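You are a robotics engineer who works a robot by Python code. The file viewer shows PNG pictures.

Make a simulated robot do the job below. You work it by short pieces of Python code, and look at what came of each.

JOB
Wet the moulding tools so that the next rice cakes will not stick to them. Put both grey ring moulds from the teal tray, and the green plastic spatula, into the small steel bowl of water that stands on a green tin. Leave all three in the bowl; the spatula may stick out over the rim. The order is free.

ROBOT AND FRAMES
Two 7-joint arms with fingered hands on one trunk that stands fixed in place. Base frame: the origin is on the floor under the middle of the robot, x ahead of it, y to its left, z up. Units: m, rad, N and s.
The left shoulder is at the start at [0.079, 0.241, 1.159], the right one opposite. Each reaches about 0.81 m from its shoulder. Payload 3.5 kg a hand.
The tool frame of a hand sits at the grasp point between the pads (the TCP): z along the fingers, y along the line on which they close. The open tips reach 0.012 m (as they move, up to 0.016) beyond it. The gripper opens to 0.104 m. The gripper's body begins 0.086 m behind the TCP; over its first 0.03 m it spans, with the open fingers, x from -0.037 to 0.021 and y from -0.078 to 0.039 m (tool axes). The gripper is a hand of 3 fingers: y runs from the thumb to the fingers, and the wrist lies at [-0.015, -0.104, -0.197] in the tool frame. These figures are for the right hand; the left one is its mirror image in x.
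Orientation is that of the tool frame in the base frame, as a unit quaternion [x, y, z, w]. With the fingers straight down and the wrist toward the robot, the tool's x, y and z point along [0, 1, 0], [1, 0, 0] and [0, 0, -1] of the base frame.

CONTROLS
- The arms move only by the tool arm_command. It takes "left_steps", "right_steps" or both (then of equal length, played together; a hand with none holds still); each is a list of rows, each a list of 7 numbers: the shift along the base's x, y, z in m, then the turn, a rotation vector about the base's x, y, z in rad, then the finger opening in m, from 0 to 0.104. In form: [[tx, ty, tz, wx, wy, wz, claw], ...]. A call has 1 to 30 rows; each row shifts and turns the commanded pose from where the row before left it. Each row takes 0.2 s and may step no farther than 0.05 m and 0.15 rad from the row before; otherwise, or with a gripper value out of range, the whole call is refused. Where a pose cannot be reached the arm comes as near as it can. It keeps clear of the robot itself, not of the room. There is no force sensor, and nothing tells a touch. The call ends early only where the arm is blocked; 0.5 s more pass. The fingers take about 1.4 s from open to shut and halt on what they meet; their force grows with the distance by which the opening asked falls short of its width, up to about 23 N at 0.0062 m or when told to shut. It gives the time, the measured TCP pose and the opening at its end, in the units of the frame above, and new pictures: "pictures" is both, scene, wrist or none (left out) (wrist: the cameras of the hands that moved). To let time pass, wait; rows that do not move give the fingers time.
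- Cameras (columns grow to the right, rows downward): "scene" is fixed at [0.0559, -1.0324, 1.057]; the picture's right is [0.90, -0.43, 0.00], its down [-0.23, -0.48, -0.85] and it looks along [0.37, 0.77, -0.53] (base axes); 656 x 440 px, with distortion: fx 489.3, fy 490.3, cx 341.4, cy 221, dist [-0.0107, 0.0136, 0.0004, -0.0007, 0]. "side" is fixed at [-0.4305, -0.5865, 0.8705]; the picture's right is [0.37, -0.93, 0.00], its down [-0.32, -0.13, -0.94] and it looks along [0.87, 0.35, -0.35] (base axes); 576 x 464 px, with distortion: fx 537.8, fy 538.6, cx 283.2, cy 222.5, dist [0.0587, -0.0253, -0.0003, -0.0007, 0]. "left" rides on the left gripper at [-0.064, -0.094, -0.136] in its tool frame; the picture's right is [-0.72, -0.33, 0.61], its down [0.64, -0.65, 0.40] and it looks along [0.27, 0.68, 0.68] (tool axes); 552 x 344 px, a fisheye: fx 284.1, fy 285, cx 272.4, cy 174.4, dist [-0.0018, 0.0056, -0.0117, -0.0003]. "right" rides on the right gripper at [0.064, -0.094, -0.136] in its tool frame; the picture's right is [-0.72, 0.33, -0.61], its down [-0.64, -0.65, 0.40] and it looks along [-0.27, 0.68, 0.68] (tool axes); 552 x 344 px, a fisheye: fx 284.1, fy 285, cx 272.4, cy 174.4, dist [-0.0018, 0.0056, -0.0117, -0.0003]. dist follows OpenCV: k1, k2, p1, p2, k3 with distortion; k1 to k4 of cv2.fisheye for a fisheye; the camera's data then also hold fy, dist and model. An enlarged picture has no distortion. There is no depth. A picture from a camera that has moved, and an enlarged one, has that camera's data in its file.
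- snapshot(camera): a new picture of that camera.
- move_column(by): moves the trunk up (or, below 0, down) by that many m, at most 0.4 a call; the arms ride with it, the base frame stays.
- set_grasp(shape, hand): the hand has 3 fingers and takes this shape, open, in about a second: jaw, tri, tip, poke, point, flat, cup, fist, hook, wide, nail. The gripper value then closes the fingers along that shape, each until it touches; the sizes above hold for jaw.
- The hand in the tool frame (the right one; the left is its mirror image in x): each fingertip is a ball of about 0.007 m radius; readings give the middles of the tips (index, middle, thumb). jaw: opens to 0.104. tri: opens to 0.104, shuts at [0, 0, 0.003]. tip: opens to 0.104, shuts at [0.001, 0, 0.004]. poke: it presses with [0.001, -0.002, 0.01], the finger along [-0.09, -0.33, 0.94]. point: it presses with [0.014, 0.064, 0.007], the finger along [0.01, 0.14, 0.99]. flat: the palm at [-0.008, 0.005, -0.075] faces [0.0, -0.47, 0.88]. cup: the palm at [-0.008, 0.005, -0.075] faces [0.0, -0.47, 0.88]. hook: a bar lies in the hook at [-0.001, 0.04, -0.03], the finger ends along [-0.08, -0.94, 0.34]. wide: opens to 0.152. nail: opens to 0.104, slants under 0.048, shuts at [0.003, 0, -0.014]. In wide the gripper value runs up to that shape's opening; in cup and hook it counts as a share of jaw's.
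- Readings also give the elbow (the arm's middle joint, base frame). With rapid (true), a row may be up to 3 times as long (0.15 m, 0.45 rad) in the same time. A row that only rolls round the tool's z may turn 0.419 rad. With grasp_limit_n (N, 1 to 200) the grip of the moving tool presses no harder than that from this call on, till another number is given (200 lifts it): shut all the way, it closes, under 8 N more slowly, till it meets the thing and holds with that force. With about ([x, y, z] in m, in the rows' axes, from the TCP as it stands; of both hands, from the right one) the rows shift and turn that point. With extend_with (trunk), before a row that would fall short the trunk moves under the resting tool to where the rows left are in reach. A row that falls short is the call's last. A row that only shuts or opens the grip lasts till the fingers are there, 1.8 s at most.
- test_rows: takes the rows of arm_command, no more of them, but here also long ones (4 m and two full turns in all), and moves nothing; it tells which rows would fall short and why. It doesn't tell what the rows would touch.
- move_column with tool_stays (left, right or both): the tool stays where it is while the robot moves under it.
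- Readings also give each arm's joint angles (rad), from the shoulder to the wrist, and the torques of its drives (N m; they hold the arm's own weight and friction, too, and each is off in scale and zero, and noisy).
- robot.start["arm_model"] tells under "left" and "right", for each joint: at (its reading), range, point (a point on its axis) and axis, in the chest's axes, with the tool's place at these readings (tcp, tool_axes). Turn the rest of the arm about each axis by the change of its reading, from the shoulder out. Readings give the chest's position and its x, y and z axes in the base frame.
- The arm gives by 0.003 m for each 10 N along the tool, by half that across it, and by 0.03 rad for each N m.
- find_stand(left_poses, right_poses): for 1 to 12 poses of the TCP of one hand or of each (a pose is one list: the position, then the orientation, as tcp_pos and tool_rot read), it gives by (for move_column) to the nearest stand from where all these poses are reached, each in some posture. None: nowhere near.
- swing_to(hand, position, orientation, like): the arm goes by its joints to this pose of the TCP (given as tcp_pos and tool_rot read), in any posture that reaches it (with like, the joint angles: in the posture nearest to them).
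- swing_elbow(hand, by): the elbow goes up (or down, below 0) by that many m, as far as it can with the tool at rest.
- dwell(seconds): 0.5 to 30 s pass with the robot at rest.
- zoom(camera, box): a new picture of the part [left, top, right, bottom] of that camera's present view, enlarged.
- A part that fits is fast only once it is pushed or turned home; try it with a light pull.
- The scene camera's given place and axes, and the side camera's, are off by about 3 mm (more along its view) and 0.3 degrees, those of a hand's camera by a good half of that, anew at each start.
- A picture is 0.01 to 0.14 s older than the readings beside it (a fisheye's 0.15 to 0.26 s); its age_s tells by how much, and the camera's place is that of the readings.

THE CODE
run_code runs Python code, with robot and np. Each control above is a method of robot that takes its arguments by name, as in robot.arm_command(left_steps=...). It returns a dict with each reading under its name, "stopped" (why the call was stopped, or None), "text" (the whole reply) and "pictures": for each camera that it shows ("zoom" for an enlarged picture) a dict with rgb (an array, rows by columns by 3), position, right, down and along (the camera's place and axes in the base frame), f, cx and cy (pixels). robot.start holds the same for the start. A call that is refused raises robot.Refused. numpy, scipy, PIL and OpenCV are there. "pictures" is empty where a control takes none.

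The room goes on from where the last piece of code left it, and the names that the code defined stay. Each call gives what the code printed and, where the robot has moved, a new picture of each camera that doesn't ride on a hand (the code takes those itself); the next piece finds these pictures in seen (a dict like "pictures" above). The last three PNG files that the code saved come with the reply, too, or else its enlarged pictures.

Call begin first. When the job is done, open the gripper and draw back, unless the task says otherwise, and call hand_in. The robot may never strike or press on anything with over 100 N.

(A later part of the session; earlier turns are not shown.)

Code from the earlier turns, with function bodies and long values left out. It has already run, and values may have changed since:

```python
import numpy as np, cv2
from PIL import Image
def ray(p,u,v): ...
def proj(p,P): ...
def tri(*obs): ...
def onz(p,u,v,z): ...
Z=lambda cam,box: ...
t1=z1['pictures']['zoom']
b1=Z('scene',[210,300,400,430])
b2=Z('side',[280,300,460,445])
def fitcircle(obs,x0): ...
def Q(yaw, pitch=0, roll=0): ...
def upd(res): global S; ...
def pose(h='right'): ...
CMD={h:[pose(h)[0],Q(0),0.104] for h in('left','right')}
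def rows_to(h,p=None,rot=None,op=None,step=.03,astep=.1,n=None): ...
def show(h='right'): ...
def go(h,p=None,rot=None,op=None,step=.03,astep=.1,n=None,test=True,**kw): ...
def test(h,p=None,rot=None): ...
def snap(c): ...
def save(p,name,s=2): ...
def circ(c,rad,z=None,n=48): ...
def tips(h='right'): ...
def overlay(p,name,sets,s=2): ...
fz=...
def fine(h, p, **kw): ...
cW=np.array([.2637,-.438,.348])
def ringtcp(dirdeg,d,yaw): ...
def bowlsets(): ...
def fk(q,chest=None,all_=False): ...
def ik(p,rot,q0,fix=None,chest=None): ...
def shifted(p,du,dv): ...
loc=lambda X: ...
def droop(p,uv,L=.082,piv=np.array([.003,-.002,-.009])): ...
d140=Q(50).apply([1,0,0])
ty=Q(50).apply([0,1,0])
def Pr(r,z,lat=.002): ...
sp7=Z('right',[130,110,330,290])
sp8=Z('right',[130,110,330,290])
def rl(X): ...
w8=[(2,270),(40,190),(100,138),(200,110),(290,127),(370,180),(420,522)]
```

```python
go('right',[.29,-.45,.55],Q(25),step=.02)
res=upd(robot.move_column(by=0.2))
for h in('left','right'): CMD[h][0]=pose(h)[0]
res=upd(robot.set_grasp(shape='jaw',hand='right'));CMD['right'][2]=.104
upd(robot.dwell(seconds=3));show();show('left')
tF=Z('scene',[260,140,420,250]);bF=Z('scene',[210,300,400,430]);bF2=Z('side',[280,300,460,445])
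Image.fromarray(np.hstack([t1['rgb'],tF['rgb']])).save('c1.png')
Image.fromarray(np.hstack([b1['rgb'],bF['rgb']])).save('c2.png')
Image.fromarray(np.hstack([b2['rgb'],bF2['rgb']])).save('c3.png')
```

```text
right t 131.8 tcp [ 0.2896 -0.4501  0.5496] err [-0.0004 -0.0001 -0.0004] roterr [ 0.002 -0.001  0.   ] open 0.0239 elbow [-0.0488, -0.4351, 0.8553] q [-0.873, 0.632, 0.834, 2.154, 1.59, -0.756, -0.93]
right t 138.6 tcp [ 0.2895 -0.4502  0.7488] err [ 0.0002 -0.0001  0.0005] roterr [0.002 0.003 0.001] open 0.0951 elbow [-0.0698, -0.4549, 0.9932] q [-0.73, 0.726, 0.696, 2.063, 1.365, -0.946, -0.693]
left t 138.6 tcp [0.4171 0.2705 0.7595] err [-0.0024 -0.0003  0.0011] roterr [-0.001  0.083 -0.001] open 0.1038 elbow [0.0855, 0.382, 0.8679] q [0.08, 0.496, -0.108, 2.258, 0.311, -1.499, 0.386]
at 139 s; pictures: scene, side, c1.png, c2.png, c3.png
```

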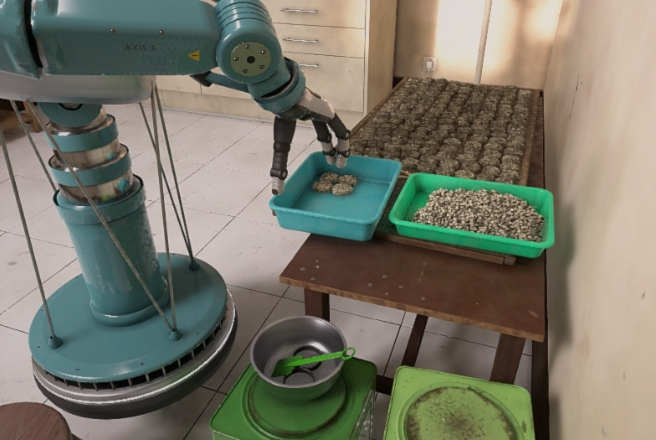

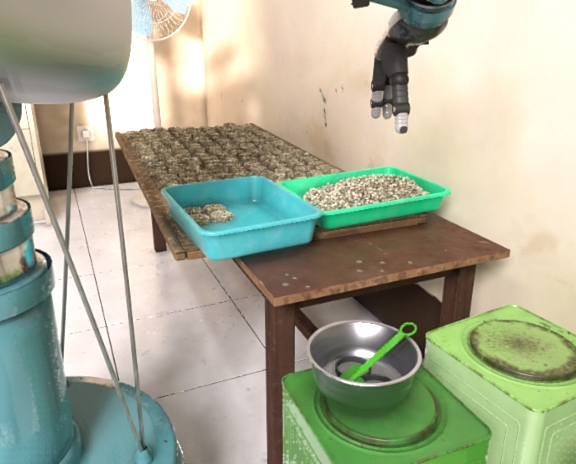

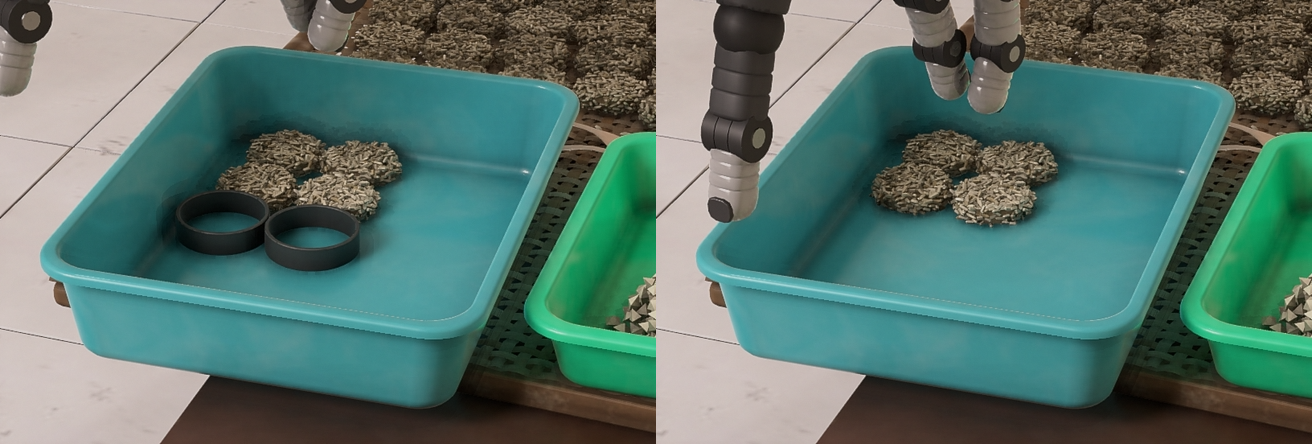

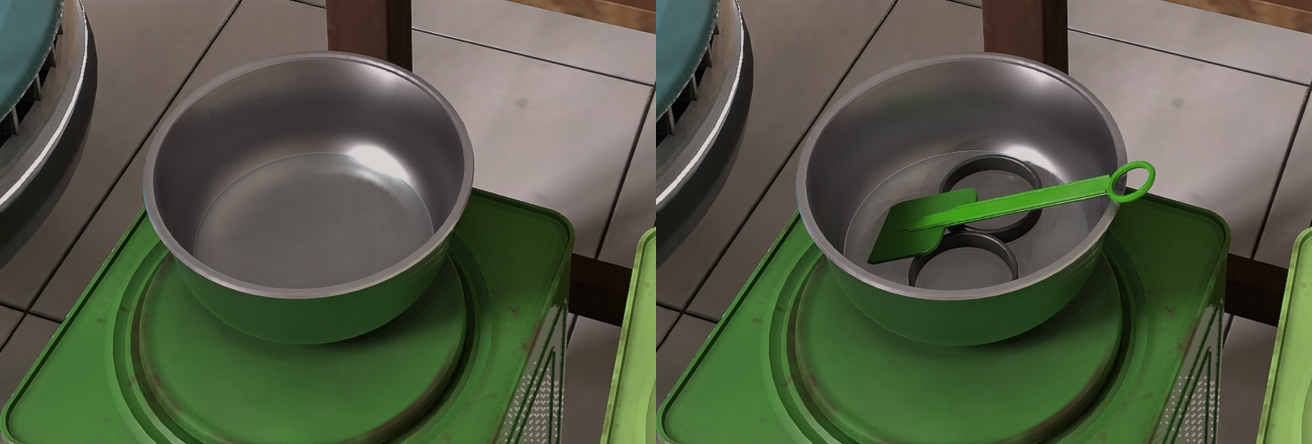

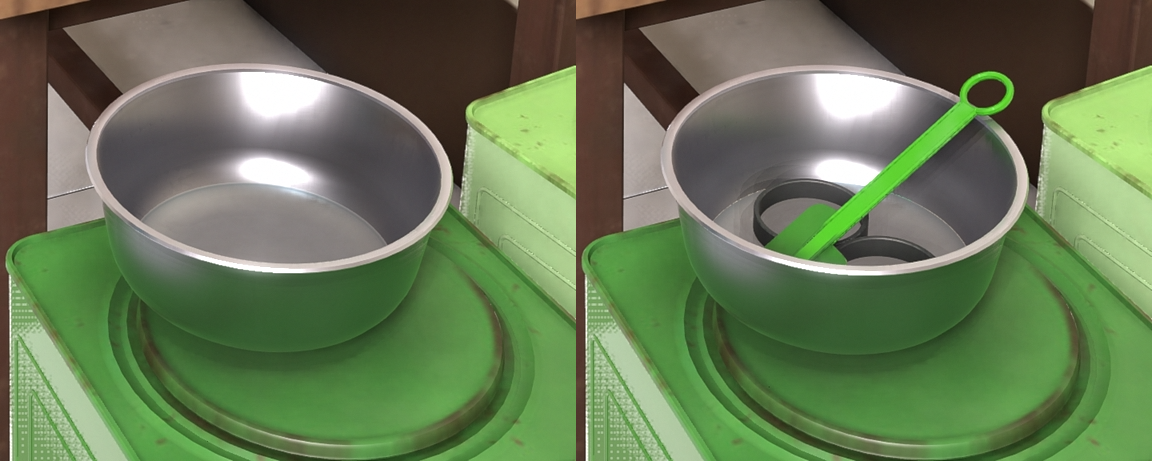

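Request:
hand_in()

```text
Handed in.
```

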